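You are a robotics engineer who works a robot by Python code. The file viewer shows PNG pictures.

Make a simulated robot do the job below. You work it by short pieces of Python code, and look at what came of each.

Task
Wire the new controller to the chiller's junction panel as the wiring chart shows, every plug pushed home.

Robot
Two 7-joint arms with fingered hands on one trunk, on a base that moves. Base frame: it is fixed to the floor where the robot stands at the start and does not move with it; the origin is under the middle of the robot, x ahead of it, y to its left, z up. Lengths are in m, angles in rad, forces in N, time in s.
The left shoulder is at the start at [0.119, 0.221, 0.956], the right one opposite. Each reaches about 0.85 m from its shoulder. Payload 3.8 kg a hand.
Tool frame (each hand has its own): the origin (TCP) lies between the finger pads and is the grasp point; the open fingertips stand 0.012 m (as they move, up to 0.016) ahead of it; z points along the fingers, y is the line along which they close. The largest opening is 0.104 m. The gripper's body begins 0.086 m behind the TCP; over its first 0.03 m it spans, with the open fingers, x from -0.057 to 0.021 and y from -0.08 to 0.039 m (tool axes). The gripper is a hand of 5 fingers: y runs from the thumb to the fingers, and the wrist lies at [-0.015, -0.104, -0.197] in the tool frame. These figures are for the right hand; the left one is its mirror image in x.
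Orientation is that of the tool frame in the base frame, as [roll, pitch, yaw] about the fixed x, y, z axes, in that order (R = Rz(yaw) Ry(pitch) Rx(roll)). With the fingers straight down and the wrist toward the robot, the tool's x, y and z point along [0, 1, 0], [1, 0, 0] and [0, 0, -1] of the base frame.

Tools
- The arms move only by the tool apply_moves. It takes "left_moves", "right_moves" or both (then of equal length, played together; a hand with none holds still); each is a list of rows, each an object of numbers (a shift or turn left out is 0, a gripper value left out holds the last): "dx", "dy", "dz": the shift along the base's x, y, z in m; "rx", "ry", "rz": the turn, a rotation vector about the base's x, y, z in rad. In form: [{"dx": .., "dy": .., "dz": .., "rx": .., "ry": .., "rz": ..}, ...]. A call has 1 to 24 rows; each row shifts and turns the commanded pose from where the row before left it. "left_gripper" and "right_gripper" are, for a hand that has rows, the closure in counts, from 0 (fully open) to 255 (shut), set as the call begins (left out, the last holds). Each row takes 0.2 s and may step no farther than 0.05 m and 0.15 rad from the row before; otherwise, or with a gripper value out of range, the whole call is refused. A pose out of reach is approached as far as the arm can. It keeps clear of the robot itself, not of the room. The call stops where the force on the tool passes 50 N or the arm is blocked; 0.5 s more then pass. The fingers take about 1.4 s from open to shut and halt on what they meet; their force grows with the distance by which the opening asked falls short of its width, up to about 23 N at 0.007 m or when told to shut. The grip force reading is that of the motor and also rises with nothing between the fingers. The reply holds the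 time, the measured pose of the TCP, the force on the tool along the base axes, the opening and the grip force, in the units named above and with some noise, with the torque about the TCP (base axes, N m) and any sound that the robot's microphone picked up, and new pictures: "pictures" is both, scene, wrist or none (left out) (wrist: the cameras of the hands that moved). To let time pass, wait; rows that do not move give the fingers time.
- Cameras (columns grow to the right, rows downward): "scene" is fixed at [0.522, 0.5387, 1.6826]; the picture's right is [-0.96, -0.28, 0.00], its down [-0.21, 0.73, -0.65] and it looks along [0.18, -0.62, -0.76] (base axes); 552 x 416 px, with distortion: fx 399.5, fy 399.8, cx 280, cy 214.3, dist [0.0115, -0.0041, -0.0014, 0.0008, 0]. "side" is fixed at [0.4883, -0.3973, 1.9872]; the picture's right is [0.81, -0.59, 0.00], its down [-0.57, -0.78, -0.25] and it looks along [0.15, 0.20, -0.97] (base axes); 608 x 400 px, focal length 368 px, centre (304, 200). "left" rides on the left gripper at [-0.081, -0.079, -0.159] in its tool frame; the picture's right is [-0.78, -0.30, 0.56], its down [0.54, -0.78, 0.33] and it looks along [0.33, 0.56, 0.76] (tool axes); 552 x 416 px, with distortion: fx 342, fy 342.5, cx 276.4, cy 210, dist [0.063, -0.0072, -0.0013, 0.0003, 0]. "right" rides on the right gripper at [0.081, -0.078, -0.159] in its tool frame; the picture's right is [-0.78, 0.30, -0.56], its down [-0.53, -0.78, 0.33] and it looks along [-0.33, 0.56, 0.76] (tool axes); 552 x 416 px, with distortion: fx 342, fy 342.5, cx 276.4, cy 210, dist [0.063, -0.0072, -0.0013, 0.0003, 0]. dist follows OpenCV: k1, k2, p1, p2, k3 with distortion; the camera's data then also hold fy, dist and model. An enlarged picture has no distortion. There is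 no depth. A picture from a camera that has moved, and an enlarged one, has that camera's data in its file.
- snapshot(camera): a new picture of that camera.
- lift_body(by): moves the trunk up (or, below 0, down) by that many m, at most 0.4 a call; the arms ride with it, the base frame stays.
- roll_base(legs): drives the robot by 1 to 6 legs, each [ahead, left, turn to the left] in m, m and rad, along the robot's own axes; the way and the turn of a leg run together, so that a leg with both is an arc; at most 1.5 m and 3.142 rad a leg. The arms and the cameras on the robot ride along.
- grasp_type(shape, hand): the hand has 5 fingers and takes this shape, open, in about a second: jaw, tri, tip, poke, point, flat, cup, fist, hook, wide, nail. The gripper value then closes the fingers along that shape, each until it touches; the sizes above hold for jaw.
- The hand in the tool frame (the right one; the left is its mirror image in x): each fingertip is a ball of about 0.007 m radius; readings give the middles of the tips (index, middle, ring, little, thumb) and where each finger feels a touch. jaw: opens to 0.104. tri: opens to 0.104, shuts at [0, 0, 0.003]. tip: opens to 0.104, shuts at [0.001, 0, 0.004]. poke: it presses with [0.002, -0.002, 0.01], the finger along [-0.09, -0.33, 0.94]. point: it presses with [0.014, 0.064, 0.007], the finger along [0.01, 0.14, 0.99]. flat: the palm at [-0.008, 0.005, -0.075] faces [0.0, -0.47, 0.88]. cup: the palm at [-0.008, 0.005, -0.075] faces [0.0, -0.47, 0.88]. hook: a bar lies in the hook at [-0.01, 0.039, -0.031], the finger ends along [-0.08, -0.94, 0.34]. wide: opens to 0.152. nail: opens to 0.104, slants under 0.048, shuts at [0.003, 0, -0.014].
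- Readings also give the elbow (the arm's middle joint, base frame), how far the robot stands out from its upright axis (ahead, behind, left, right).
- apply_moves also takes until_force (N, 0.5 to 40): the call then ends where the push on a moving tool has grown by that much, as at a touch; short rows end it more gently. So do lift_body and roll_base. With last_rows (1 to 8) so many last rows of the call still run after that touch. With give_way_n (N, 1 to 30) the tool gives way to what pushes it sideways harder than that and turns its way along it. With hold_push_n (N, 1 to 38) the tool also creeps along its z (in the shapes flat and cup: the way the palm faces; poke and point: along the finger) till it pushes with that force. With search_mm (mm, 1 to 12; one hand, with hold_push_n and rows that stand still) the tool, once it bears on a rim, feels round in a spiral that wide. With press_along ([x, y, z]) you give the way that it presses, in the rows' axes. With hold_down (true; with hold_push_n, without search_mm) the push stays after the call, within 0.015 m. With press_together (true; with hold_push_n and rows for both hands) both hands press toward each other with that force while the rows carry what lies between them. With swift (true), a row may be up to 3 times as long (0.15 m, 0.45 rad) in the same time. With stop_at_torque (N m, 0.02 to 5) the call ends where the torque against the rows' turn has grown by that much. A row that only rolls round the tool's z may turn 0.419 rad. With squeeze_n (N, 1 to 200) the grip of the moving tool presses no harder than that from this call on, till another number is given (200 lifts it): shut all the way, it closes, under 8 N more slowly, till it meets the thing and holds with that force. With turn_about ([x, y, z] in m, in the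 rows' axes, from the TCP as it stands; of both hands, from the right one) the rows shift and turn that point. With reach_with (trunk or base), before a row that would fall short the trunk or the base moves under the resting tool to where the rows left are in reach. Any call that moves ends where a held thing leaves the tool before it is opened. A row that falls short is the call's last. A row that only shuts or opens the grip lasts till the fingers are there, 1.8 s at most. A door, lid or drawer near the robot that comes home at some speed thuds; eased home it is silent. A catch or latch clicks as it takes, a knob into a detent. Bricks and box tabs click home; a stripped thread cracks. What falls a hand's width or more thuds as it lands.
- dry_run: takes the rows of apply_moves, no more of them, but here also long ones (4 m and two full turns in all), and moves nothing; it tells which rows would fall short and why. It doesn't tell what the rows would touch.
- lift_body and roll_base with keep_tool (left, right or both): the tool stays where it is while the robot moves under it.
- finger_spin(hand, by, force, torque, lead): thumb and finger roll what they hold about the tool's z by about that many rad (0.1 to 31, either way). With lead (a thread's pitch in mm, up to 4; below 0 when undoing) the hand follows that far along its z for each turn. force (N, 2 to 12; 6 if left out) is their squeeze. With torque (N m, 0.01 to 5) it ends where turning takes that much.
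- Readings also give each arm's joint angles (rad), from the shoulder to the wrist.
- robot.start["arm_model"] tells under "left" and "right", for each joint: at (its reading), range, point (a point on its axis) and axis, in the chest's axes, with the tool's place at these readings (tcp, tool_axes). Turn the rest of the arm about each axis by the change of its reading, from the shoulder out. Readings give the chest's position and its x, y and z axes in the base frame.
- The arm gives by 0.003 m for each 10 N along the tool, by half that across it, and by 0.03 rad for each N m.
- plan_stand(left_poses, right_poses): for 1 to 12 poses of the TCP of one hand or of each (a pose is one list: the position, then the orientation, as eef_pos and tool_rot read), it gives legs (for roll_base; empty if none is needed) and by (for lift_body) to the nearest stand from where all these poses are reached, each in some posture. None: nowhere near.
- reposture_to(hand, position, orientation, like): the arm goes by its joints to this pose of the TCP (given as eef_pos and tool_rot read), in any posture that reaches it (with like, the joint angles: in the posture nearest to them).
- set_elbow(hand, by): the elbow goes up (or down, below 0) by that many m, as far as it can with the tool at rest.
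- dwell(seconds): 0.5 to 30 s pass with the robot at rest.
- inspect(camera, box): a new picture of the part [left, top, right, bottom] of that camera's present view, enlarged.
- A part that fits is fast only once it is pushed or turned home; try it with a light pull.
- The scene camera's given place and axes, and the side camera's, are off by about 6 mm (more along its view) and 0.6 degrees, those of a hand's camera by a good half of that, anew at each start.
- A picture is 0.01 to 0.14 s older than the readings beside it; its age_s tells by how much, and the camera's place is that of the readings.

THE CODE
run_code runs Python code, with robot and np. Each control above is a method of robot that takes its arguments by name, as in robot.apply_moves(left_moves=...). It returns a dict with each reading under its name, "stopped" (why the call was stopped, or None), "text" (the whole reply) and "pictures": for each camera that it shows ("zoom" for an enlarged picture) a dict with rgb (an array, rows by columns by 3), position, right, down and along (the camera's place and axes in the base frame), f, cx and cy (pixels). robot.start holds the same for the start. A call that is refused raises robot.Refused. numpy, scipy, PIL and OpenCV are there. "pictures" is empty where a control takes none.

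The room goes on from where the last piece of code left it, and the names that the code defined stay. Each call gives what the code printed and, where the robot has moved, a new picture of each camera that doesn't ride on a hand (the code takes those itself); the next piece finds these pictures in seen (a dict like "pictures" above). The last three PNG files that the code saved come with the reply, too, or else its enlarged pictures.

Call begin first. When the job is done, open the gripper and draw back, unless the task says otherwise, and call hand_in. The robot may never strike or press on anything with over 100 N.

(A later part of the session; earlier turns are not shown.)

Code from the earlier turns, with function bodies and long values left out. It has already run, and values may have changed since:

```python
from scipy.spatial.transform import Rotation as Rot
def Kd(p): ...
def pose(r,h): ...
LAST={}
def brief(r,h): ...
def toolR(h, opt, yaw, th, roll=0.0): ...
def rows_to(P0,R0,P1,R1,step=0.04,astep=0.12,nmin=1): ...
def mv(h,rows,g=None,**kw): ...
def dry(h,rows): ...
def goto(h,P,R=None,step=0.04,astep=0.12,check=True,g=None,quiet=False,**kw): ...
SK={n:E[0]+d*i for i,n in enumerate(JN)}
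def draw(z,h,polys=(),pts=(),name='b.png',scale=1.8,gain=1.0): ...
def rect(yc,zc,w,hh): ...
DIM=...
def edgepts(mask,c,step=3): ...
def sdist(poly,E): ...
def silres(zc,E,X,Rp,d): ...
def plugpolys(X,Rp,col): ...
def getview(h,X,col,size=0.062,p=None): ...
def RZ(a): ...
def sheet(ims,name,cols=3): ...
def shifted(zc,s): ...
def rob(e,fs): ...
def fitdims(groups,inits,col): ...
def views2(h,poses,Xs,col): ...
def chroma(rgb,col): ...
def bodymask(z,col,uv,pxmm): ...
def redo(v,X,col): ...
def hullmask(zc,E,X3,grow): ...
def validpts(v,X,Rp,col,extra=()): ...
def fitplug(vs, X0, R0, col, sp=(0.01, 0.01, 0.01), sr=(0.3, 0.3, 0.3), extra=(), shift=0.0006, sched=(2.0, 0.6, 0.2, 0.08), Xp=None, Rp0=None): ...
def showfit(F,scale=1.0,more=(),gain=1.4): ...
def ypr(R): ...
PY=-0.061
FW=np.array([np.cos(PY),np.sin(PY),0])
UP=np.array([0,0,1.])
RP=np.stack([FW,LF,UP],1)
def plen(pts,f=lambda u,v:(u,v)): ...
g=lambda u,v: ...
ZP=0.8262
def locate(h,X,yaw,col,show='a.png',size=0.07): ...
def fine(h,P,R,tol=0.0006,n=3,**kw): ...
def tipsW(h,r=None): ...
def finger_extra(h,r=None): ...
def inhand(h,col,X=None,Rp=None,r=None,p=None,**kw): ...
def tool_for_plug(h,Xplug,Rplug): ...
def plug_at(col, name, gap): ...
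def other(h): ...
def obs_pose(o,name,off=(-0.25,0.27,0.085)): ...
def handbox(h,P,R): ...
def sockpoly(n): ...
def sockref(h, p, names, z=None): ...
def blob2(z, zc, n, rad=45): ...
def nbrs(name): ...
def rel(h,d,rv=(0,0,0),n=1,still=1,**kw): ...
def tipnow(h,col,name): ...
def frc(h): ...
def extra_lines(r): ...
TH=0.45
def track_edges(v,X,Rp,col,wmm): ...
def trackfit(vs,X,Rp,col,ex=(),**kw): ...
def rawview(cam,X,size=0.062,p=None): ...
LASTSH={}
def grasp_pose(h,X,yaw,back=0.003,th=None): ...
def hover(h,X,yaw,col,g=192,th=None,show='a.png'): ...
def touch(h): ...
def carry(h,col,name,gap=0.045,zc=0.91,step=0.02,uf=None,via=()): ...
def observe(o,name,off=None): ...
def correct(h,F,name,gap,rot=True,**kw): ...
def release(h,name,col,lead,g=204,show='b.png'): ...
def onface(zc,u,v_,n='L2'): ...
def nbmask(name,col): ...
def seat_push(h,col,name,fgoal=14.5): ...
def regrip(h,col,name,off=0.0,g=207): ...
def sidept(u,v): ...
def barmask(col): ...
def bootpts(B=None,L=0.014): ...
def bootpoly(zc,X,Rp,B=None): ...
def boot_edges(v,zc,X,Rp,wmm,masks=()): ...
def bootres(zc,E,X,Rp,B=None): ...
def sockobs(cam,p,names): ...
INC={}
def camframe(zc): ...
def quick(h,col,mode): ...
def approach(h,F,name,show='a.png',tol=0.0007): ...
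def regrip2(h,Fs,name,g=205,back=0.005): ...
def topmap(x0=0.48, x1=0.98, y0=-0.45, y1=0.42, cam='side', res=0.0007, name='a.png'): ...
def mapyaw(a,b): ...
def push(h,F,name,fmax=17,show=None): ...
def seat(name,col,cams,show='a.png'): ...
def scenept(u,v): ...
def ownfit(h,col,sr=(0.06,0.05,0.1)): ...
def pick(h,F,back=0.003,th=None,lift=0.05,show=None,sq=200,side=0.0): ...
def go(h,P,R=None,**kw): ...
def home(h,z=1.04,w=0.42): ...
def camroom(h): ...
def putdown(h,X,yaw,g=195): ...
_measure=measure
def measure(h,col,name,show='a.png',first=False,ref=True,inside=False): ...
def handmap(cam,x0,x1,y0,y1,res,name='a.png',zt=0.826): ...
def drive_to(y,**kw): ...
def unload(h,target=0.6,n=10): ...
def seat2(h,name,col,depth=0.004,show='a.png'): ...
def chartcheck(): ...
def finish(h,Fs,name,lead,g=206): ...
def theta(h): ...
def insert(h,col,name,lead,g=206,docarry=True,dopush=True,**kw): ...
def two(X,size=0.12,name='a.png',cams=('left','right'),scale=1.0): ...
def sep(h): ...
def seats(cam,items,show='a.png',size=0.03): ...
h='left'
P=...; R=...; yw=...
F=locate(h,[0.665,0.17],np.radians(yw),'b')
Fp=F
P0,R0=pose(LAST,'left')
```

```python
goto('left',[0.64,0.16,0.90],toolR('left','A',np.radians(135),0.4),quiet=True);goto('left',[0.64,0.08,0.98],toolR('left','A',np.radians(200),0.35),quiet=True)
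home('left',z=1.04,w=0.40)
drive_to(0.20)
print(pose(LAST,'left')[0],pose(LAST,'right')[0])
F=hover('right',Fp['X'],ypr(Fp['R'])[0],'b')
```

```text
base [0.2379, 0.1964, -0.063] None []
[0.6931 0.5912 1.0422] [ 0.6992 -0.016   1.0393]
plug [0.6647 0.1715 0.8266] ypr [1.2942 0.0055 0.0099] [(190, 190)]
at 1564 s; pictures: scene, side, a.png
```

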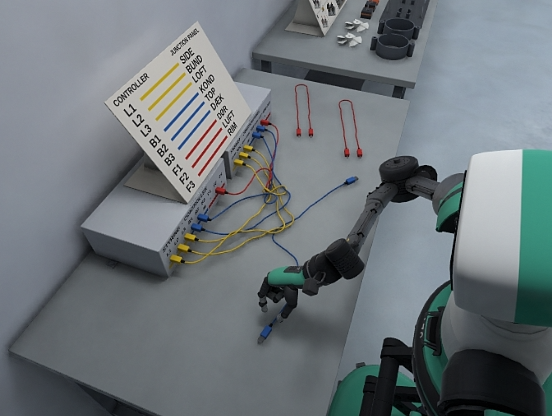

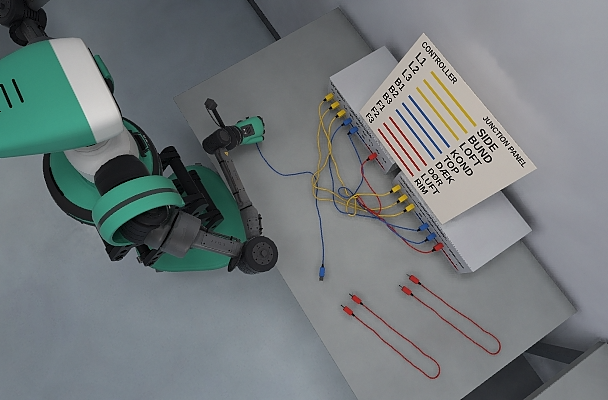

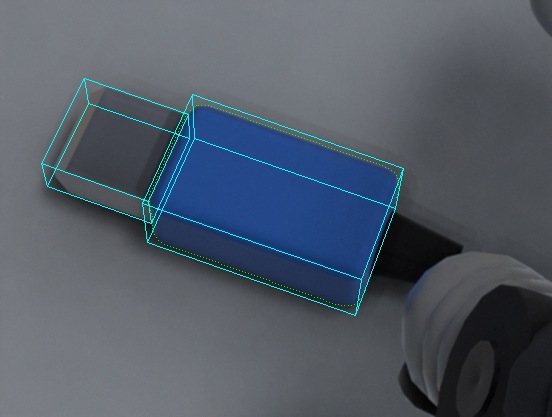

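```python
h='right';col='b';name='B3'
F2=pick(h,F,back=0.005,lift=0.025)
P,R=tool_for_plug(h,[0.72,0.06,0.865],RZ(0.6));go(h,P,R,step=0.015,astep=0.09)
P,R=tool_for_plug(h,[0.78,-0.08,0.885],RZ(PY));go(h,P,R,step=0.015,astep=0.09)
P,R=tool_for_plug(h,plug_at(col,name,0.06)+0.01*UP,RP);go(h,P,R,step=0.012)
observe('left',name);LASTSH.clear()
F2=ownfit(h,'b',sr=(0.1,0.12,0.12));print(sep(h))
two(SK['B3']-0.04*FW,0.16,'a.png')
```

```text
down err [ 0.1 -0.   1.5] -> [-1.3 -0.4 -0.6] [1.1, -0.4, 1.6] ['right_touch: [-, -, -, -, [-0.005, -0.0216, 0.0116]]']
 in hand [ 2.7 -3.2  8.6] [79.3  0.5  1.2] [(78, 78)] grip 0.0091 10.5
t=1584.9 left pos=[0.8061, 0.1369, 0.9365] rot=[2.457, -0.054, 0.633] F=[-0.1, 0.3, 0.7] gap=0.0261 ff=0.0 stop=None ['right_touch: [[0.0025, 0.0049, 0.0039], -, -, -, [0.0021, -0.0094, 0.0027]]']
   err 0.0045 0.0021 q [1.581, 0.82, -1.717, 1.894, 0.002, -0.23, 1.389] elbow [0.5367, 0.589, 1.0963]
 in hand [ 5.3 -2.4  9.4] [-9.6 -3.5 -2.1] [(93, 108)] grip 0.009 10.3
[-0.6 24.7  1. ]
at 1587 s; pictures: scene, side, a.png
```

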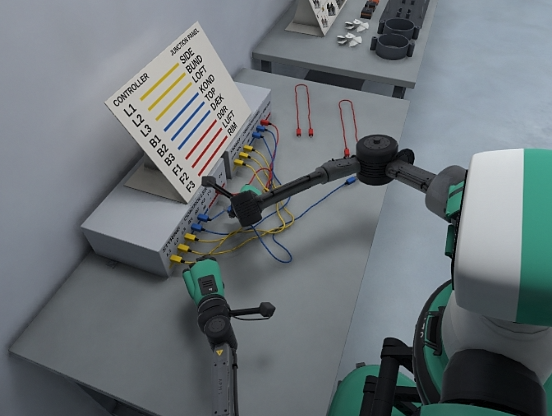

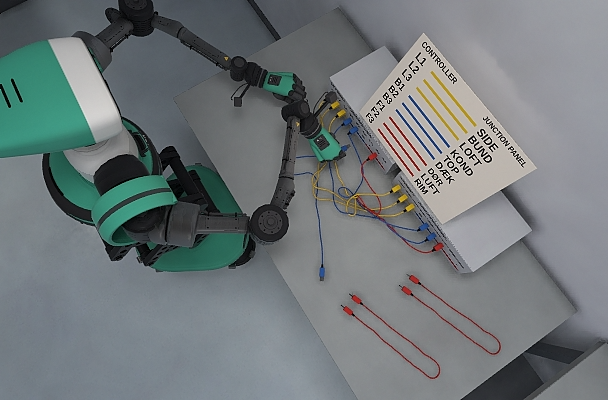

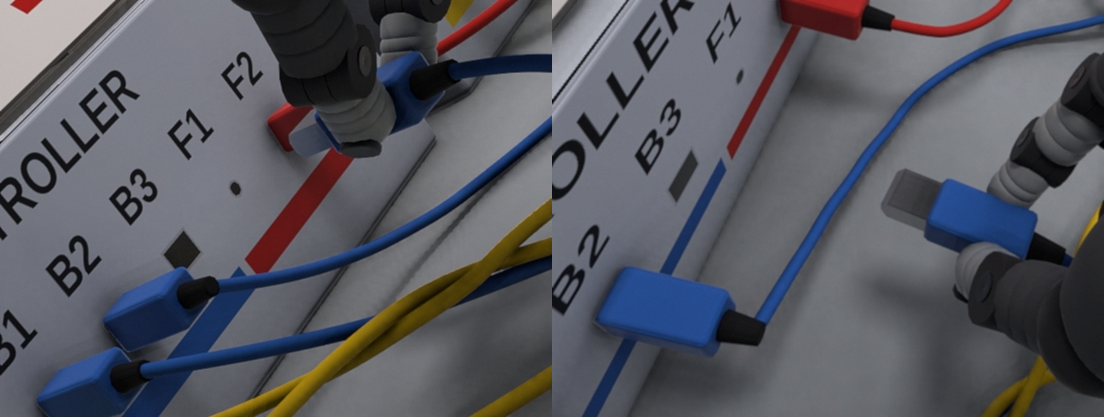

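```python
def ease_in(h,col,name,goal=0.008,flim=6.5,show='a.png',n=12,F=None):
    lever=DIM[col]['Lp']+0.017
    if F is None or F['tip'][0]<0.001:
        if F is None: F=measure(h,col,name,show=None,first=True)
        if F['tip'][0]<0:
            r=rel(h,RP@np.array([max(0,-F['tip'][0]-0.0012),-0.8*F['tip'][1],-0.8*F['tip'][2]]),n=2,still=1,until_force=3)
        for i in range(3):
            r=rel(h,0.0018*FW,n=2,still=2,until_force=3);t=tipnow(h,col,name)[0];print('  in',t.round(1),frc(h).round(1))
            if r['stopped'] or frc(h)[0]<-3 or t[0]>1.8: break
    for i in range(n):
        F=_measure(h,col,name,first=True,inside=True,show=show);f=frc(h);a=F['ang'];d=F['tip'][0]
        if d>=goal: return F,True
        if d<0.0012 and f[0]<-3: print('on the face');return F,False
        off=np.abs(a[:2]).max()
        if f[0]<-flim and off<0.03: print('stiff');return F,False
        adv=0.0015 if off<0.03 or d<0.002 else (0.0004 if f[0]>-2.5 else (-0.0005 if f[0]<-4.5 else 0))
        k=0.7 if d>=0.002 and off>0.015 else 0.0
        dl=np.array([adv,np.clip(k*a[0]*lever,-0.0015,0.0015),np.clip(-k*a[1]*lever,-0.002,0.002)])
        r=rel(h,RP@dl,[0,0,-k*np.clip(a[0],-0.05,0.05)],n=2,still=2,until_force=4);print('   ->',(dl*1000).round(1),frc(h).round(1),sep(h),extra_lines(r))
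        if r['stopped'] and 'left the tool' in r['stopped']: return F,False
    return F,False
F=measure(h,col,name,show=None,first=True)
F=approach(h,F,name);print('tilt',round(theta(h),2),'camera room',camroom(h),sep(h))
if np.linalg.norm(F['tip'][1:])<0.0012 and theta(h)>0.25:
    F,ok=ease_in(h,col,name,F=F,show='b.png');print(ok)
```

```text
tip [-57.6  -6.1  12.3] ypr [-5.9 -0.4 -2. ] [(52, 79), (25, 60), (81, 81)] inh [ 5.  -1.8  8.4] 2 2
  tip [-25.5  -0.5  -0.9] ypr [-0.2 -0.4  0.5] [(52, 70), (21, 51), (64, 66)] inh [ 5.2 -1.8  8. ] 2 1
  tip [-10.4   0.   -1.1] ypr [-1.3 -0.7  0.9] [(43, 66), (33, 44), (83, 83)] inh [ 5.1 -3.2  9.1] 2 0
  tip [-4.6  0.1 -0.1] ypr [-1.6 -0.6  1.1] [(43, 64), (25, 28), (80, 80)] inh [ 4.8 -1.5  9.3] 1 0
tilt 0.46 camera room 0.083 [-0.6 24.7  1. ]
  in [-1.2 -1.1  0. ] [ 0.6 -0.1 -0.2]
  in [ 1.  -1.8 -1.2] [ 0.9 -0.1  0.3]
  in [ 2.6 -1.4 -1.3] [-0.3  0.7  0.1]
  tip [ 2.8 -0.1 -0. ] ypr [ 0.6 -0.5  1.6] [(43, 64), (23, 28), (82, 82)] inh [ 5.6 -1.6  8.2] 1 0
   -> [1.5 0.  0. ] [-1.6 -0.6  0.5] [ 0.5 24.7  0.8] []
  tip [ 3.9  0.  -0.1] ypr [0.1 1.  0.8] [(42, 62), (20, 30), (118, 118)] inh [ 4.3 -1.5  9.1] 1 0
   -> [ 1.5  0.1 -0.4] [-0.3  0.5  0.2] [-1.1 23.7  1.2] []
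  tip [ 5.3 -0.  -0. ] ypr [-0.5 -0.5  0.7] [(42, 62), (22, 28), (73, 75)] inh [ 5.4 -1.1  8.7] 1 0
   -> [ 1.5 -0.   0. ] [-2.6  1.5 -0.1] [ 0.  23.4  0.8] []
  tip [5.3 0.1 0. ] ypr [ 0.6 -0.6  0.9] [(42, 63), (20, 26), (70, 72)] inh [ 5.1 -1.1  8.3] 1 0
   -> [1.5 0.  0. ] [-3.8  0.3  1.3] [ 0.2 24.6  0. ] []
  tip [ 6.2  0.1 -0. ] ypr [0.7 0.2 0.8] [(43, 63), (22, 30), (62, 64)] inh [ 2.6 -1.9  9.1] 1 0
   -> [ 1.5  0.  -0. ] [-3.6  0.7  0. ] [ 0.2 24.6  0. ] []
  tip [ 7.3  0.2 -0.1] ypr [0.6 0.5 1.1] [(41, 62), (21, 28), (66, 66)] inh [ 4.5 -1.4  8.2] 1 0
   -> [ 1.5  0.  -0. ] [-6.7 -0.4  0. ] [ 0.2 24.6  0. ] []
  tip [ 8.1  0.2 -0. ] ypr [ 1.4 -0.7  1. ] [(42, 61), (21, 28), (62, 62)] inh [ 3.1 -1.6  7.4] 1 0
True
at 1606 s; pictures: scene, side, a.png, b.png
```

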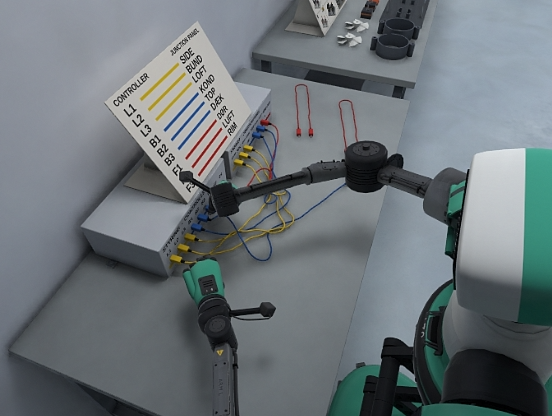

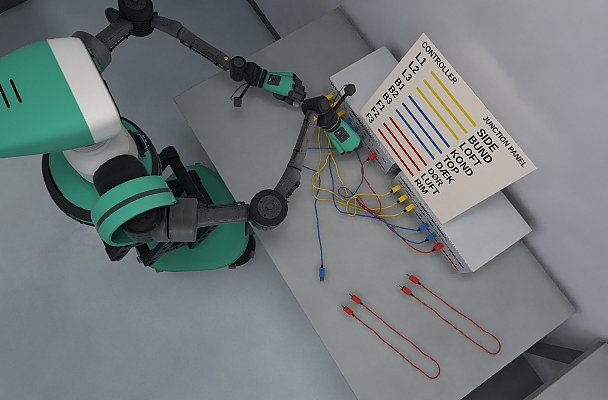

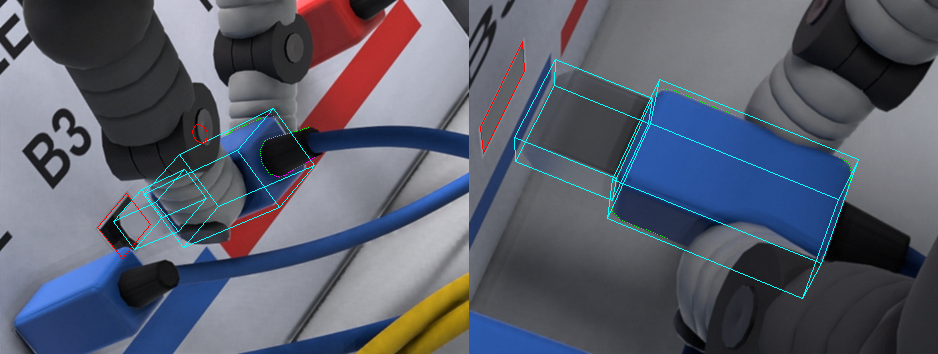

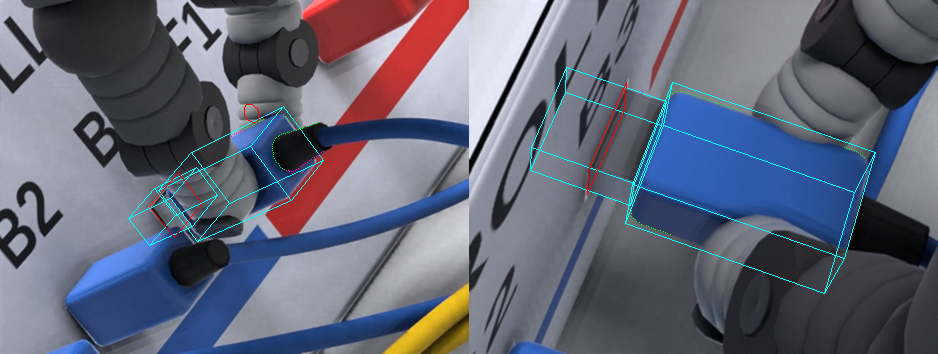

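```python
def let_go(h,col,name,depth,g=206):
    unload(h);r=mv(h,[{}],g=g);r=mv(h,[{}]);print(' open',r[h+'_finger_gap'],frc(h).round(1),touch(h),extra_lines(r))
    r=rel(h,[0,0,0.014],n=4,still=0,until_force=5)
    if r['stopped']: brief(r,h);raise RuntimeError('snag')
    P,R=pose(LAST,h);r=goto(h,P+0.010*UP-0.025*FW,toolR(h,'A',PY,TH),step=0.01,astep=0.06,quiet=True)
    return seat2(h,name,col,depth=depth)
def deep_finish(h,Fs,name,lead,g=206):
    col=Fs['col'];regrip2(h,Fs,name,g=g);INC.pop(h,None)
    mv(h,[{},{}],g=255,squeeze_n=200);print(' hard',sep(h),LAST[h+'_finger_force'],frc(h).round(1))
    for i in range(4):
        F=measure(h,col,name,first=True,inside=True,show='a.png')
        if np.abs(F['ang'][:2]).max()<0.03 or i==3: break
        G=dict(F);G['ang']=F['ang']*0.7;G['R']=RP@Rot.from_rotvec(0.7*Rot.from_matrix(RP.T@F['R']).as_rotvec()).as_matrix()
        correct(h,G,name,-F['tip'][0],rot=True);print('  sq',frc(h).round(1))
    if np.abs(F['ang'][:2]).max()>0.045 or np.abs(frc(h)[1:]).max()>3.5: print('not square');return False
    ok=push(h,F,name,fmax=19 if col=='r' else 17)
    if ok: release(h,name,col,lead,g=g)
    else: measure(h,col,name,first=True,inside=True,show='b.png')
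    return ok
Fs=let_go(h,col,name,0.008)
tipd=(RP.T@(Fs['X']+Fs['R'][:,0]*(0.014+DIM[col]['Lp'])-SK[name]))[0]
if tipd>0.006 and Fs['inl'][0][0]>0.85*Fs['inl'][0][1]: print(deep_finish(h,Fs,name,'BC'))
```

```text
unload [-4.4, -1.8, 2.3]
 open 0.0209 [ 0.5  1.  -0.6] [] []
tip [8.3 0.2 0.1] ypr [-0.   0.1  1.2] [(227, 234), (74, 75)]
 regrip err [ 0.4  0.4 -1. ] [-0.6  0.2 -0.2] ['right_touch: [-, -, -, -, [0.0001, -0.0298, -0.0045]]']
   [-1.  -0.   1.6] []
 closed 0.0112 10.8 [0.1 0.8 0.4] ['right_touch: [[0.0015, 0.0072, 0.0041], -, -, -, [-0.0003, -0.008, 0.0028]]']
 hard [ 1.1 23.1  0.8] 23.5 [-0.4 -0.  -0.1]
  tip [ 8.1  0.3 -0. ] ypr [ 2.  -0.   0.6] [(41, 62), (26, 29), (75, 75)] inh [4.5 0.3 7.7] 1 0
  sq [0.1 0.7 0.4]
  tip [ 8.1  0.1 -0.1] ypr [0.7 0.5 0.5] [(41, 61), (24, 29), (65, 65)] inh [4.2 0.6 5.8] 1 0
  tip [ 8.1  0.2 -0. ] ypr [1.5 0.2 0.3] [(41, 62), (25, 27), (72, 72)] inh [4.6 0.  6.9] 1 0
push 7.2:3 | 8.9:5 | 9.0:9 | 9.5:10 | 11.7:15 | 15.6:13 ['heard: snap'] | 15.9:15 | 16.1:17 grip 0.0087 22.8
 unload [-12.0, -5.9, -2.4, -0.9, -1.2, 3.1]
 open 0.0169 [ 0.1 -0.2  0. ] [] []
seat B3 off (fwd,left,up) mm [ 0.29  0.12 -0.1 ] ang [-0.3  0.3  1.1] [(230, 233)]
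True
at 1640 s; pictures: scene, side, a.png, b.png
```

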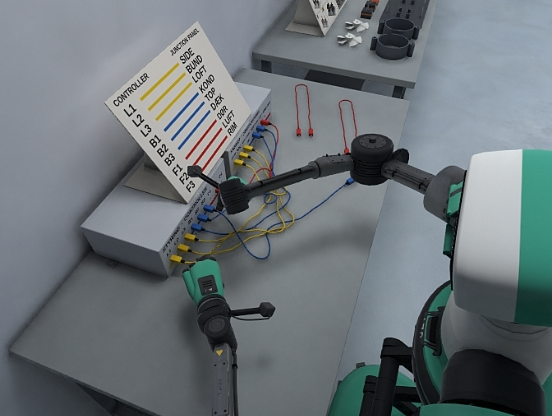

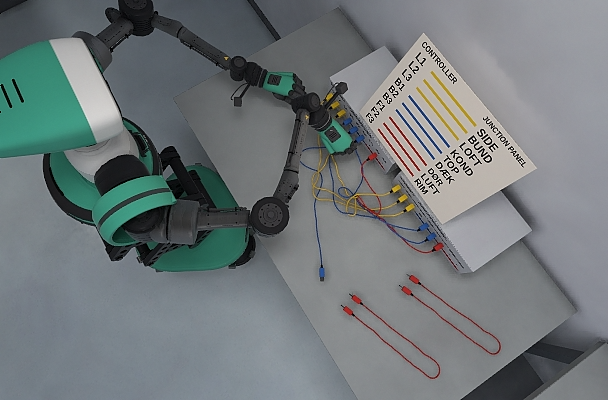

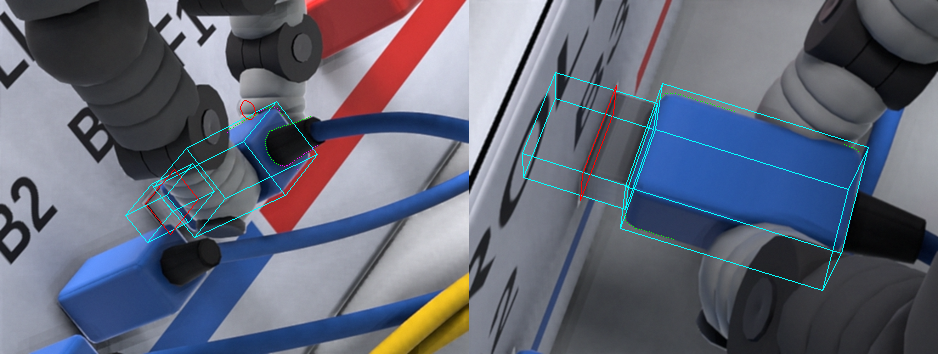

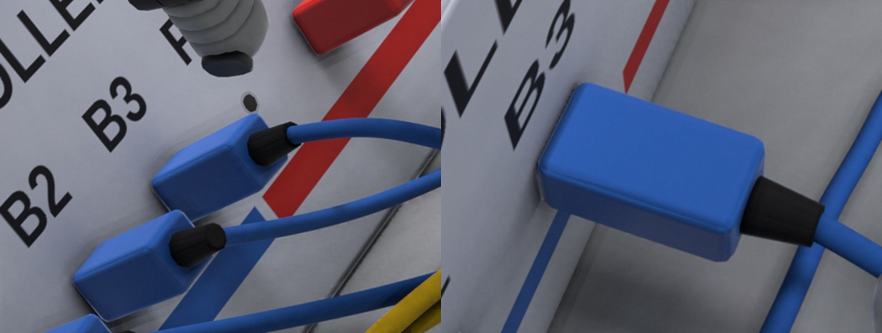

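```python
seats('right',[('B1','b'),('B2','b'),('B3','b')],show='b.png')
home('left');home('right')
drive_to(-0.50)
topmap(0.45,0.98,-0.70,0.10,res=0.0008,name='a.png')
```

```text
B1 [ 0.31  0.48 -0.05] [ 0.8 -0.3  1. ] [(121, 134)]
B2 [ 0.21  1.06 -0.22] [-0.5 -0.4  1.4] [(201, 227)]
B3 [ 0.62  0.91 -0.26] [-0.3  0.3  1. ] [(229, 234)]
cam [-0.0519  0.0419  0.2123]
base [0.2038, -0.5082, -0.066] None []
at 1653 s; pictures: scene, side, b.png, a.png
```

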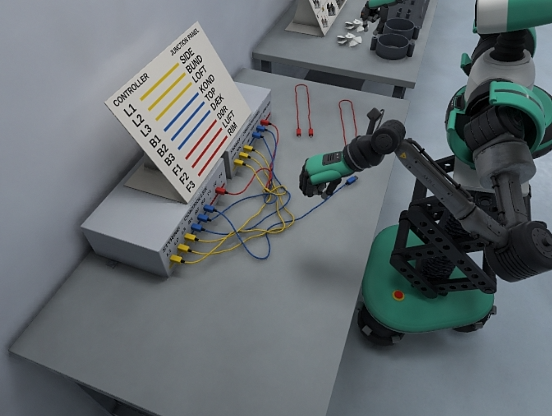

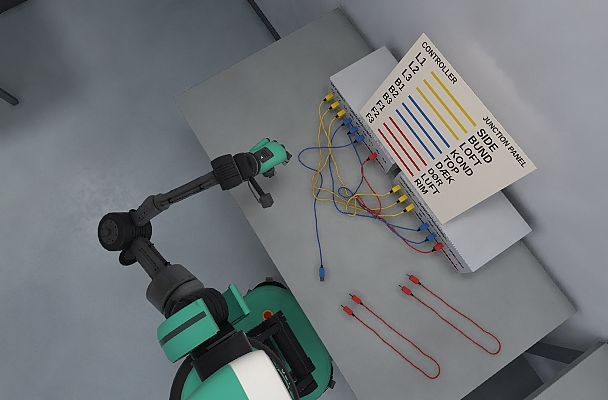

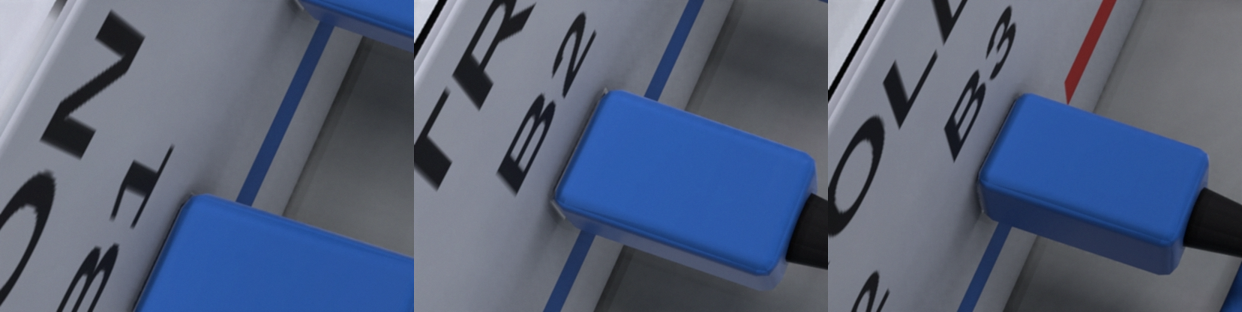

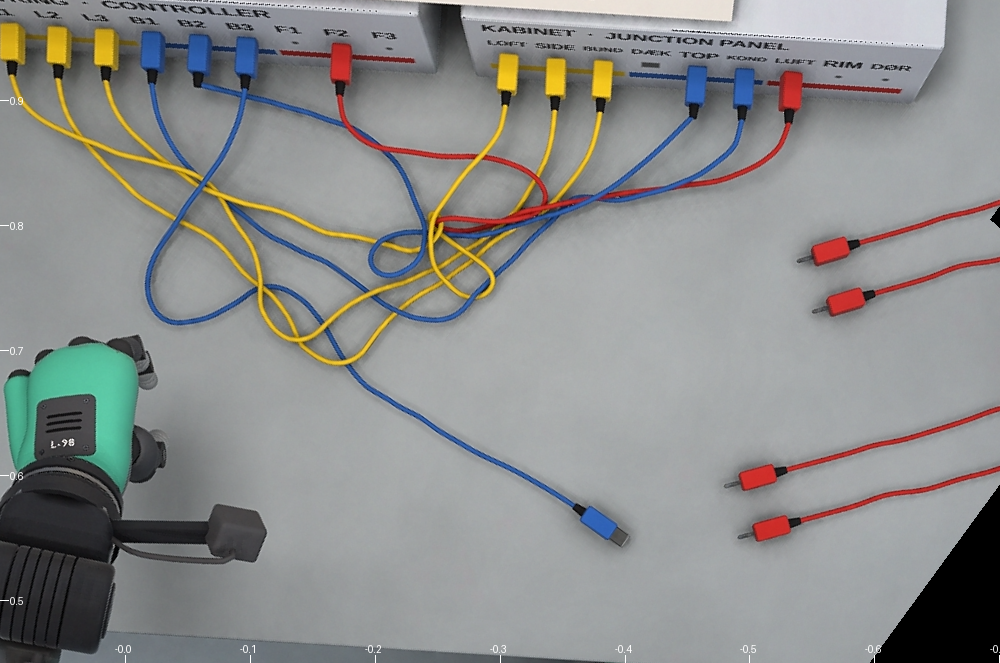

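```python
home('right')
h='left';X=MAP(599,522);yw=mapyaw(582,510,622,540) if False else np.radians(-127);print(X)
F=hover(h,X,yw,'b')
```

```text
[ 0.5624 -0.3792]
t=1658.0 left pos=[0.5825, -0.3589, 0.8711] rot=[-3.14, 0.451, 0.925] F=[0.1, -1.0, -0.3] gap=0.0261 ff=0.0 stop=None 
   err 0.0041 0.0019 q [1.986, 1.557, -2.143, 2.304, 1.756, -0.639, 0.108] elbow [0.3256, -0.0017, 1.1261]
plug [ 0.5656 -0.3748  0.8265] ypr [-2.175   0.003  -0.0069] [(176, 211)]
at 1659 s; pictures: scene, side, a.png
```

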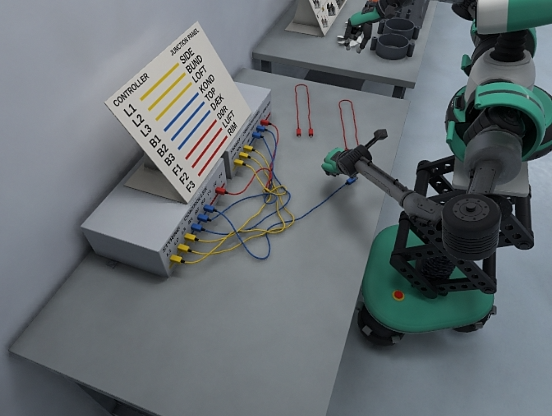

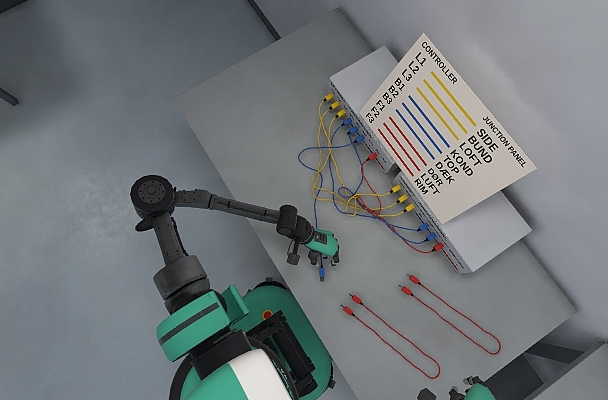

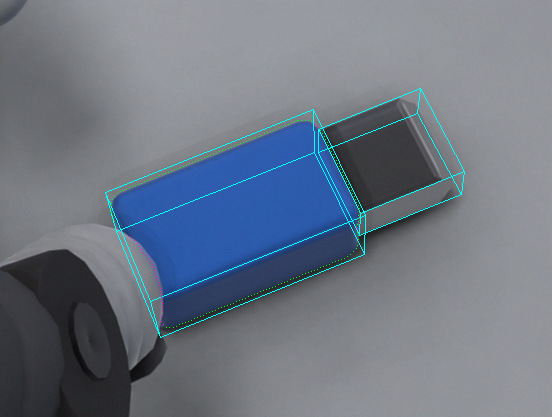

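```python
F=hover(h,F['X'],ypr(F['R'])[0],'b',show=None)
F2=pick(h,F,back=0.005,lift=0.016)
for X,yw in[((0.63,-0.43),-108),((0.68,-0.50),-92)]:
    P,R=tool_for_plug(h,[X[0],X[1],ZP+0.008],RZ(np.radians(yw)));r=go(h,P,R,step=0.012,astep=0.08);print(frc(h).round(1),sep(h))
F2=ownfit(h,'b',sr=(0.1,0.12,0.12))
topmap(0.45,0.98,-0.70,0.10,res=0.0008,name='a.png')
```

```text
plug [ 0.5656 -0.3745  0.8263] ypr [-2.1757  0.0045 -0.0008] [(187, 189)]
 down err [-0.6  0.7  0.4] -> [ 0.2  0.8 -0.7] [-1.0, -0.4, 3.1] ['left_touch: [-, -, -, -, [0.0046, -0.0218, 0.0122]]']
 in hand [-5.6  1.2  8.9] [-122.3    0.7    0.9] [(127, 127)] grip 0.0096 10.5
[ 0.5  0.2 -0.1] [ 0.2 24.4  1. ]
[ 0.6 -0.4  0.1] [ 0.2 24.4  1. ]
 in hand [-4.   0.4  8.4] [-92.    0.1  -0.3] [(124, 124)] grip 0.0096 10.7
at 1675 s; pictures: scene, side, a.png
```

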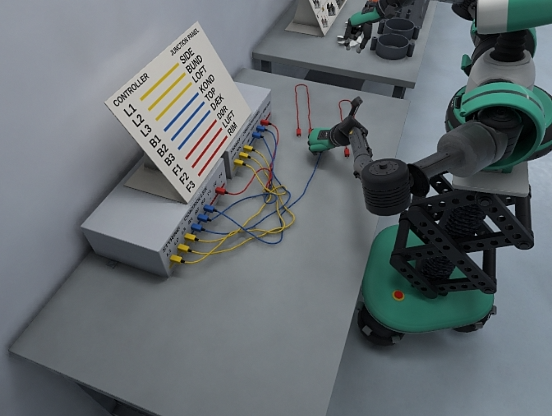

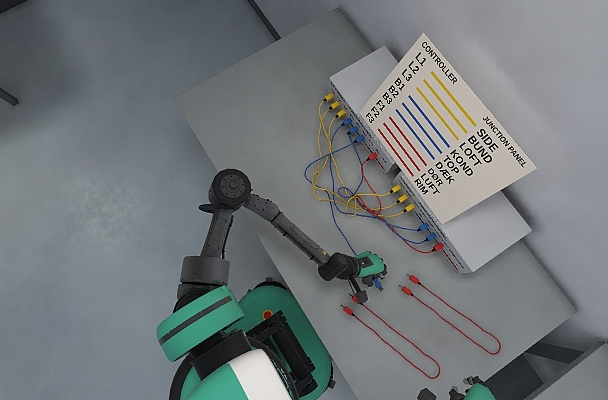

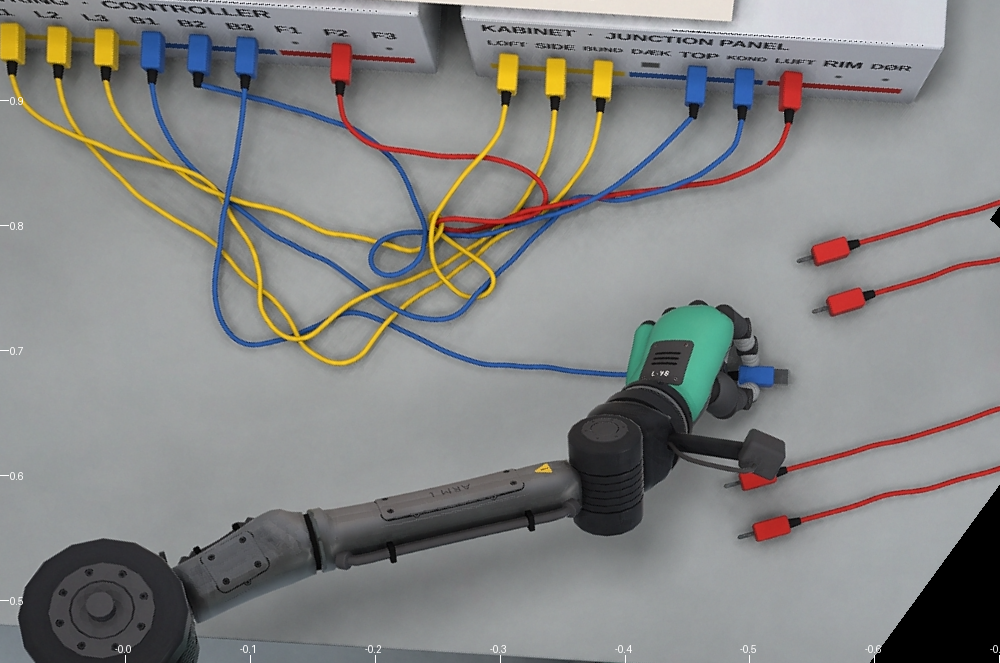

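```python
name='DAEK';col='b'
P,R=tool_for_plug(h,[0.72,-0.47,0.855],RZ(-0.8));go(h,P,R,step=0.012,astep=0.09)
P,R=tool_for_plug(h,[0.775,-0.42,0.882],RZ(PY));go(h,P,R,step=0.012,astep=0.09)
P,R=tool_for_plug(h,plug_at(col,name,0.04)+0.008*UP,RP);go(h,P,R,step=0.012)
observe('right',name);LASTSH.clear()
F2=ownfit(h,'b',sr=(0.1,0.12,0.12));print(sep(h),frc(h))
two(SK[name]-0.04*FW,0.14,'b.png')
F=measure(h,col,name,show='a.png',first=True)
```

```text
in hand [-3.9 -1.6  9.4] [-3.9 -4.2 -0.4] [(87, 87)] grip 0.0097 10.3
[ 0.2 24.4  1. ] [ 0.1242 -0.3932 -0.5   ]
  tip [-40.3   1.5  12. ] ypr [-0.9 -5.4 -0.6] [(60, 78), (14, 39), (95, 104)] inh [-4.3 -0.7  8.4] 1 1
at 1685 s; pictures: scene, side, b.png, a.png
```

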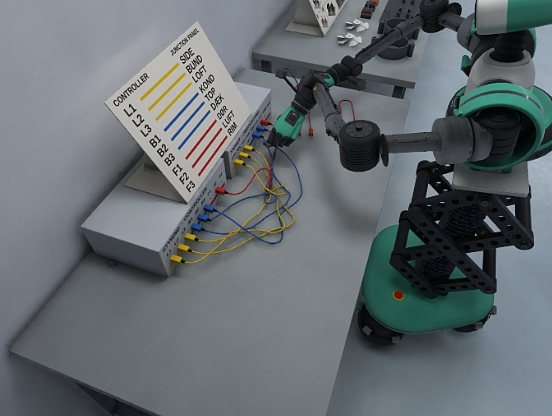

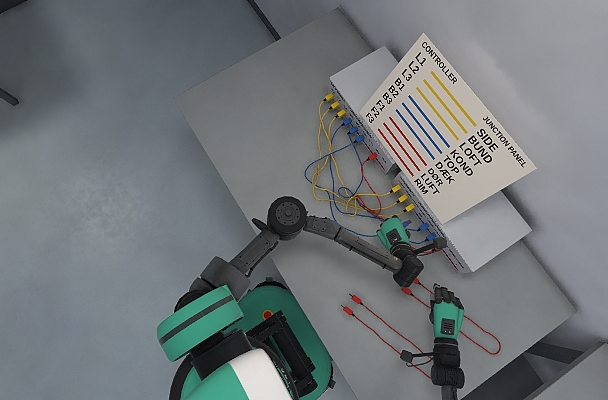

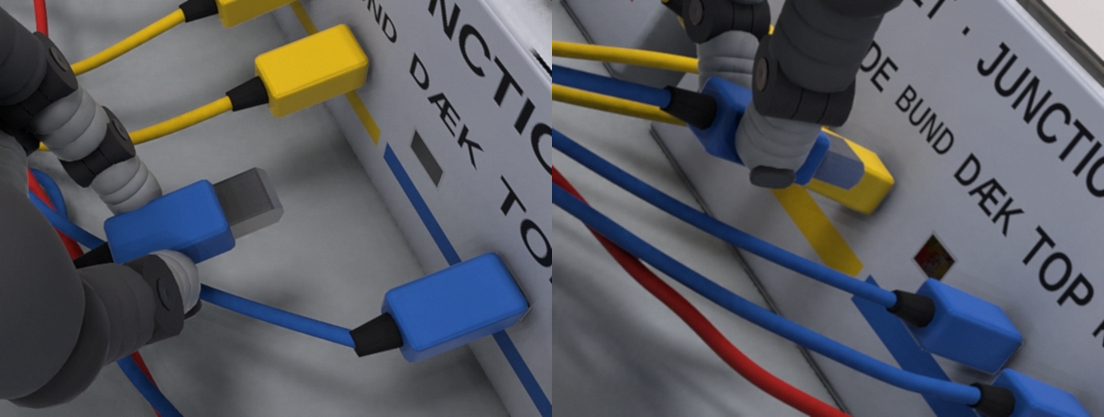

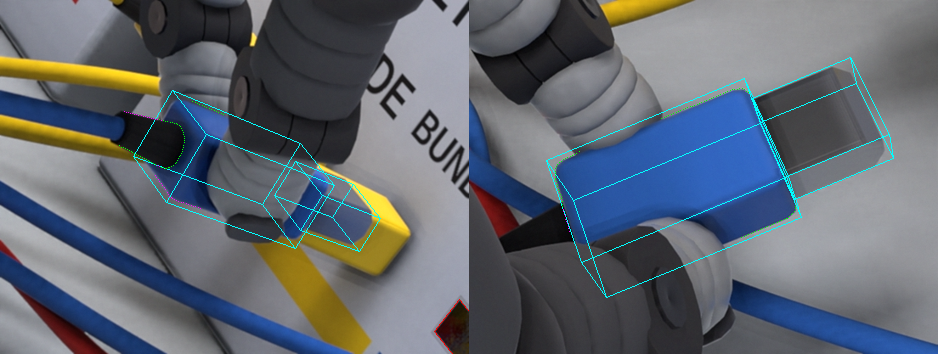

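```python
def approach2(h,F,name,thmin=0.34,show='a.png',tol=0.0007):
    col=F['col']
    def cor(F,gap,rot,**kw):
        G=dict(F)
        if rot:
            y,p,r_=F['ang'];pc=max(p,min(0,thmin-theta(h)))
            G['R']=RP@Rot.from_euler('ZYX',[y,pc,r_]).as_matrix()
        correct(h,G,name,gap,rot=rot,**kw)
    cor(F,0.022,True);F=_measure(h,col,name,show=None)
    cor(F,0.010,True,until_force=5);F=_measure(h,col,name,show=None)
    for gap in (0.0045,0.003,0.002,0.002):
        cor(F,gap,False,until_force=4);F=_measure(h,col,name,show=show)
        if np.linalg.norm(F['tip'][1:])<tol: break
    print('tilt',round(theta(h),2),'camera room',camroom(h),sep(h),frc(h).round(1));return F
F=approach2(h,F,name)
if np.linalg.norm(F['tip'][1:])<0.0012 and theta(h)>0.25 and abs(F['ang'][1])<0.2:
    F,ok=ease_in(h,col,name,F=F,show='b.png');print(ok)
```

```text
tip [-22.   -0.1   0.8] ypr [-0.1 -0.7 -0. ] [(57, 72), (6, 27), (93, 105)] inh [-5.3 -0.1  8.1] 1 1
  tip [-10.1  -0.6   0.5] ypr [-0.2 -0.2  0.2] [(50, 68), (0, 7), (88, 100)] inh [-3.5 -0.5  7.4] 0 0
  tip [-4.4 -0.7 -0.7] ypr [-0.3 -0.4  0.2] [(51, 67), (0, 0), (86, 101)] inh [-4.1  0.3  7.9] 0 0
  tip [-2.3 -0.5  0.4] ypr [-1.4 -0.7  0.2] [(63, 66), (16, 17), (93, 106)] inh [-5.8  0.2  9.7] 0 0
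  tip [-1.7  1.1 -0.6] ypr [-0.9 -0.9  0.3] [(62, 66), (0, 0), (90, 105)] inh [-5.9  1.7  8.6] 0 0
  tip [-2.4 -0.4 -0.1] ypr [-0.8 -1.   0.2] [(61, 66), (0, 5), (94, 105)] inh [-5.9  1.3  9.3] 0 0
tilt 0.37 camera room 0.064 [ 0.2 24.4  1. ] [-0.4  0.1  0.3]
  in [1.9 0.1 0. ] [ 0.7  0.  -0.5]
  tip [ 0.9 -0.1  0. ] ypr [-0.7 -2.2  0.6] [(62, 65), (0, 0), (92, 103)] inh [-5.   1.2  9.4] 0 0
   -> [ 1.5 -0.   0. ] [-0.7 -0.  -0.1] [ 0.2 24.4  1. ] []
  tip [1.5 0.  0.1] ypr [-1.1 -1.6 -0.4] [(58, 64), (0, 0), (85, 99)] inh [-3.3 -0.4  8.6] 0 0
   -> [ 1.5 -0.   0. ] [-0.   0.5 -0.1] [ 0.2 24.4  1. ] []
  tip [ 3.2 -0.   0.2] ypr [-1.8 -2.3 -0.7] [(59, 64), (2, 2), (100, 104)] inh [-5.1  0.   8.2] 0 0
   -> [ 0.4 -0.7  0.9] [-0.5 -0.5 -0.1] [ 0.7 23.9  0.8] []
  tip [ 3.1 -0.  -0. ] ypr [ 1.1  0.2 -0.1] [(60, 64), (0, 0), (93, 100)] inh [-3.4 -0.1 10.2] 0 0
   -> [ 1.5  0.4 -0.1] [-1.5 -0.8 -0.1] [ 1.9 24.2 -0.7] []
  tip [ 4.3 -0.  -0. ] ypr [ 0.1 -0.3 -0.6] [(60, 63), (0, 0), (78, 90)] inh [-2.7  0.9  8.7] 0 0
   -> [1.5 0.  0. ] [-0.7  0.6  0. ] [ 1.4 23.6  1.2] []
  tip [ 5.  -0.1  0. ] ypr [-0.5 -0.8 -0.3] [(59, 63), (0, 0), (94, 101)] inh [-3.7  0.8  9.2] 0 0
   -> [ 1.5 -0.   0. ] [-0.8 -1.1  0. ] [ 0.3 24.6  0. ] []
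  tip [6.2 0.  0.1] ypr [-1.  -0.5 -0.6] [(57, 63), (0, 0), (87, 99)] inh [-4.3  0.9  8.9] 0 0
   -> [ 1.5 -0.4  0.2] [-1.8 -0.3 -0.2] [ 0.6 23.8  0.7] []
  tip [ 7.  -0.3 -0.2] ypr [-1.6  0.9 -0.5] [(60, 64), (0, 5), (85, 94)] inh [-4.1  1.2  9.3] 0 0
   -> [ 1.5 -0.6 -0.3] [-4.1 -0.3  1. ] [-1.5 23.3  0.8] []
  tip [7.1 0.  0. ] ypr [-0.  -0.4  0.4] [(61, 64), (0, 2), (83, 94)] inh [-3.6  0.9  8.5] 0 0
   -> [ 1.5 -0.   0. ] [-4.9 -0.2  0.4] [ 0.2 22.7  0.6] []
  tip [ 7.5 -0.   0.1] ypr [-0.5 -1.  -0.2] [(56, 62), (0, 0), (93, 97)] inh [-2.  -0.3  9.4] 0 0
   -> [ 1.5 -0.2  0.4] [-8.  -0.6  0.6] [-0.2 22.7  0.8] []
  tip [8.6 0.  0. ] ypr [ 0.2 -0.3 -1.1] [(57, 62), (0, 4), (94, 96)] inh [-2.6 -0.1  8.7] 0 0
True
at 1712 s; pictures: scene, side, a.png, b.png
```

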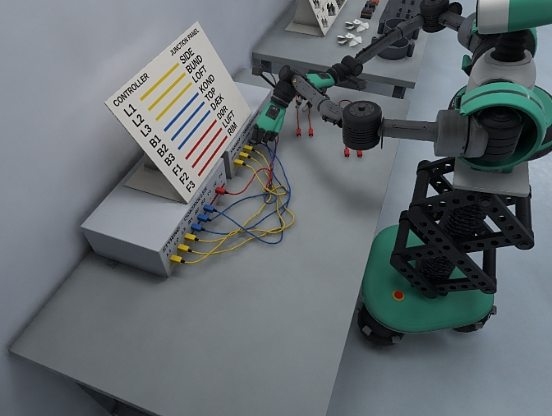

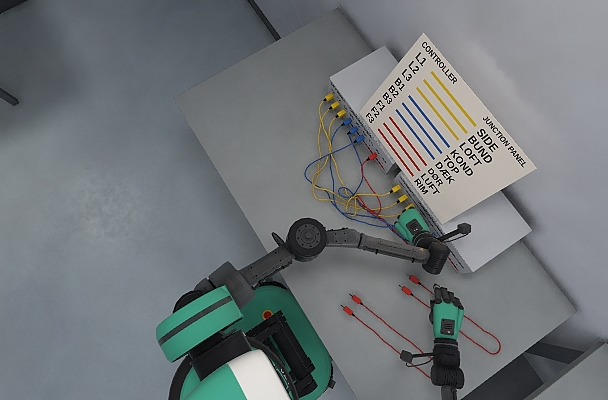

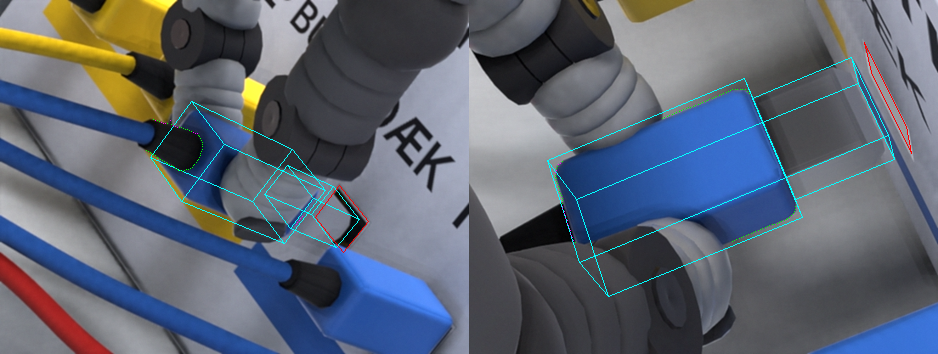

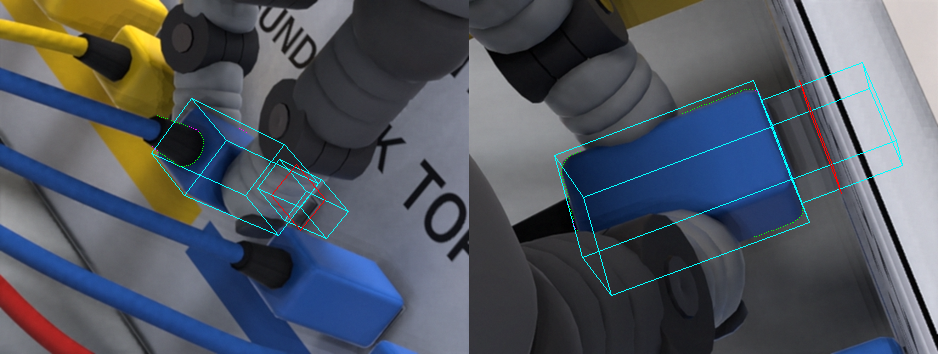

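```python
Fs=let_go(h,col,name,0.008,g=208)
tipd=(RP.T@(Fs['X']+Fs['R'][:,0]*(0.014+DIM[col]['Lp'])-SK[name]))[0]
if tipd>0.006 and Fs['inl'][0][0]>0.85*Fs['inl'][0][1]: print(deep_finish(h,Fs,name,'BC',g=209))
```

```text
unload [-5.2, -0.2]
 open 0.0194 [-0.1  0.4  0.4] ['left_touch: [-, -, -, -, [0.0015, -0.0281, -0.0001]]'] []
tip [ 9.2 -0.2 -1.8] ypr [ 0.2  0.8 -0.4] [(229, 234), (49, 49)]
 regrip err [-1.7 -0.7  0. ] [-0.5  0.6  1.5] ['left_touch: [-, -, -, -, [-0.0004, -0.0285, -0.0045]]']
   [-0.9  1.4  0.5] ['left_touch: [[0.0002, 0.027, -0.0026], -, -, -, -]']
 closed 0.011 11.5 [-1.2 -0.1 -0.6] ['left_touch: [[-0.0007, 0.0067, 0.0037], -, -, -, [-0.0002, -0.0082, 0.0028]]']
 hard [-2.2 23.7  1.8] 23.3 [-1.6 -0.1  0.8]
  tip [ 7.1 -0.6  0.2] ypr [-5.5 -1.1 -0.3] [(53, 63), (0, 3), (96, 103)] inh [-2.9  0.4  4.5] 0 0
  sq [-0.4  0.2  1.1]
  tip [ 7.1 -0.2 -0.1] ypr [-0.2  0.1  0.2] [(52, 58), (1, 1), (67, 67)] inh [-1.9  0.3  4.2] 0 0
  tip [ 8.1 -0.2  0.1] ypr [-1.5 -1.  -0.4] [(53, 59), (0, 1), (98, 101)] inh [-2.4  0.5  4.5] 0 0
push 7.6:3 | 8.3:7 | 10.9:11 | 12.2:9 | 13.4:10 ['heard: snap'] | 14.0:14 | 14.4:15 grip 0.0092 23.1
 unload [-11.4, -5.8, -2.5, -4.1, 2.8]
 open 0.0203 [-0.5  1.7  0.4] ['left_touch: [-, -, -, -, [0.0009, -0.0294, -0.0042]]'] []
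seat DAEK off (fwd,left,up) mm [0.9  0.07 0.19] ang [ 0.5  1.1 -1.5] [(219, 235)]
True
at 1746 s; pictures: scene, side, a.png, b.png
```

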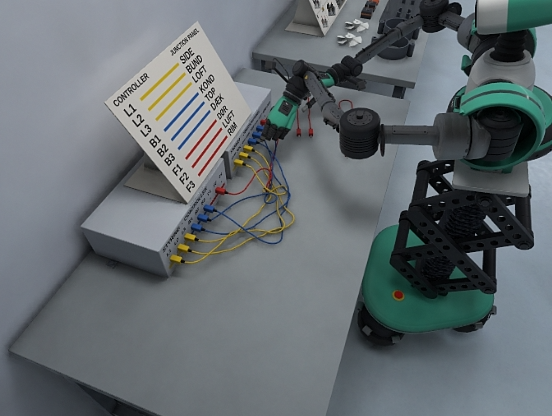

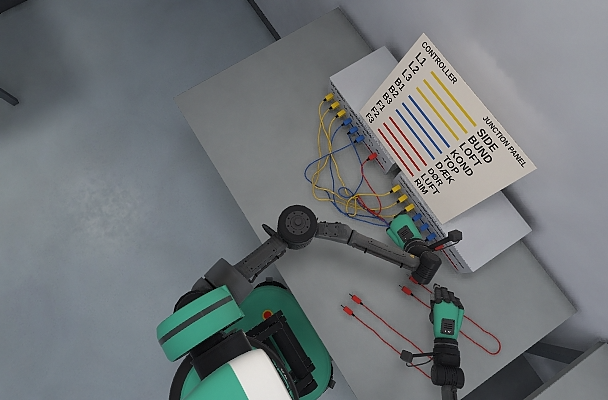

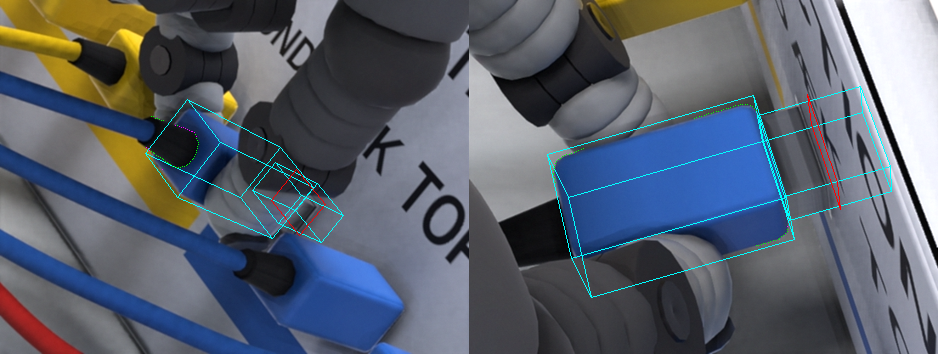

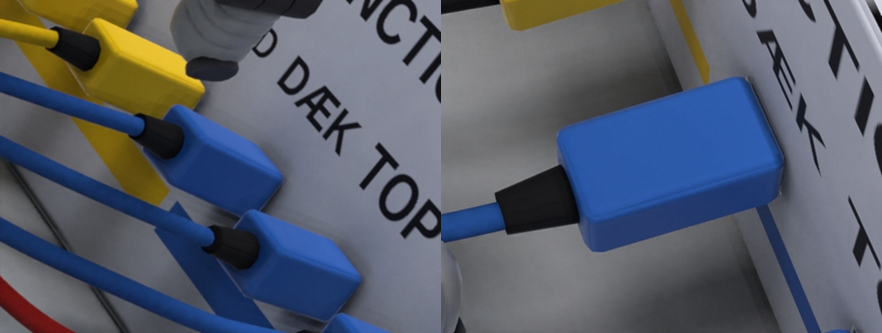

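```python
seats('left',[('BUND','y'),('DAEK','b'),('TOP','b'),('KOND','b')],show=None)
home('right');home('left')
drive_to(-0.22)
h='right';col='r'
F=hover(h,np.array([0.7833,-0.557]),1.865,'r')
```

```text
BUND [0.29 0.45 0.07] [-0.7 -1.7  3.4] [(215, 215)]
DAEK [0.9  0.11 0.15] [ 0.5  1.1 -1.6] [(218, 235)]
TOP [ 0.55 -0.59 -0.17] [ 1.3 -1.  -1.1] [(218, 230)]
KOND [ 0.85 -0.06  0.01] [-0.1 -0.1 -3.9] [(171, 189)]
cam [-0.0432 -0.0437  0.2144]
base [0.2193, -0.2163, -0.051] None []
plug [ 0.7815 -0.5582  0.8265] ypr [1.8626 0.0066 0.0057] [(189, 191)]
at 1761 s; pictures: scene, side, a.png
```

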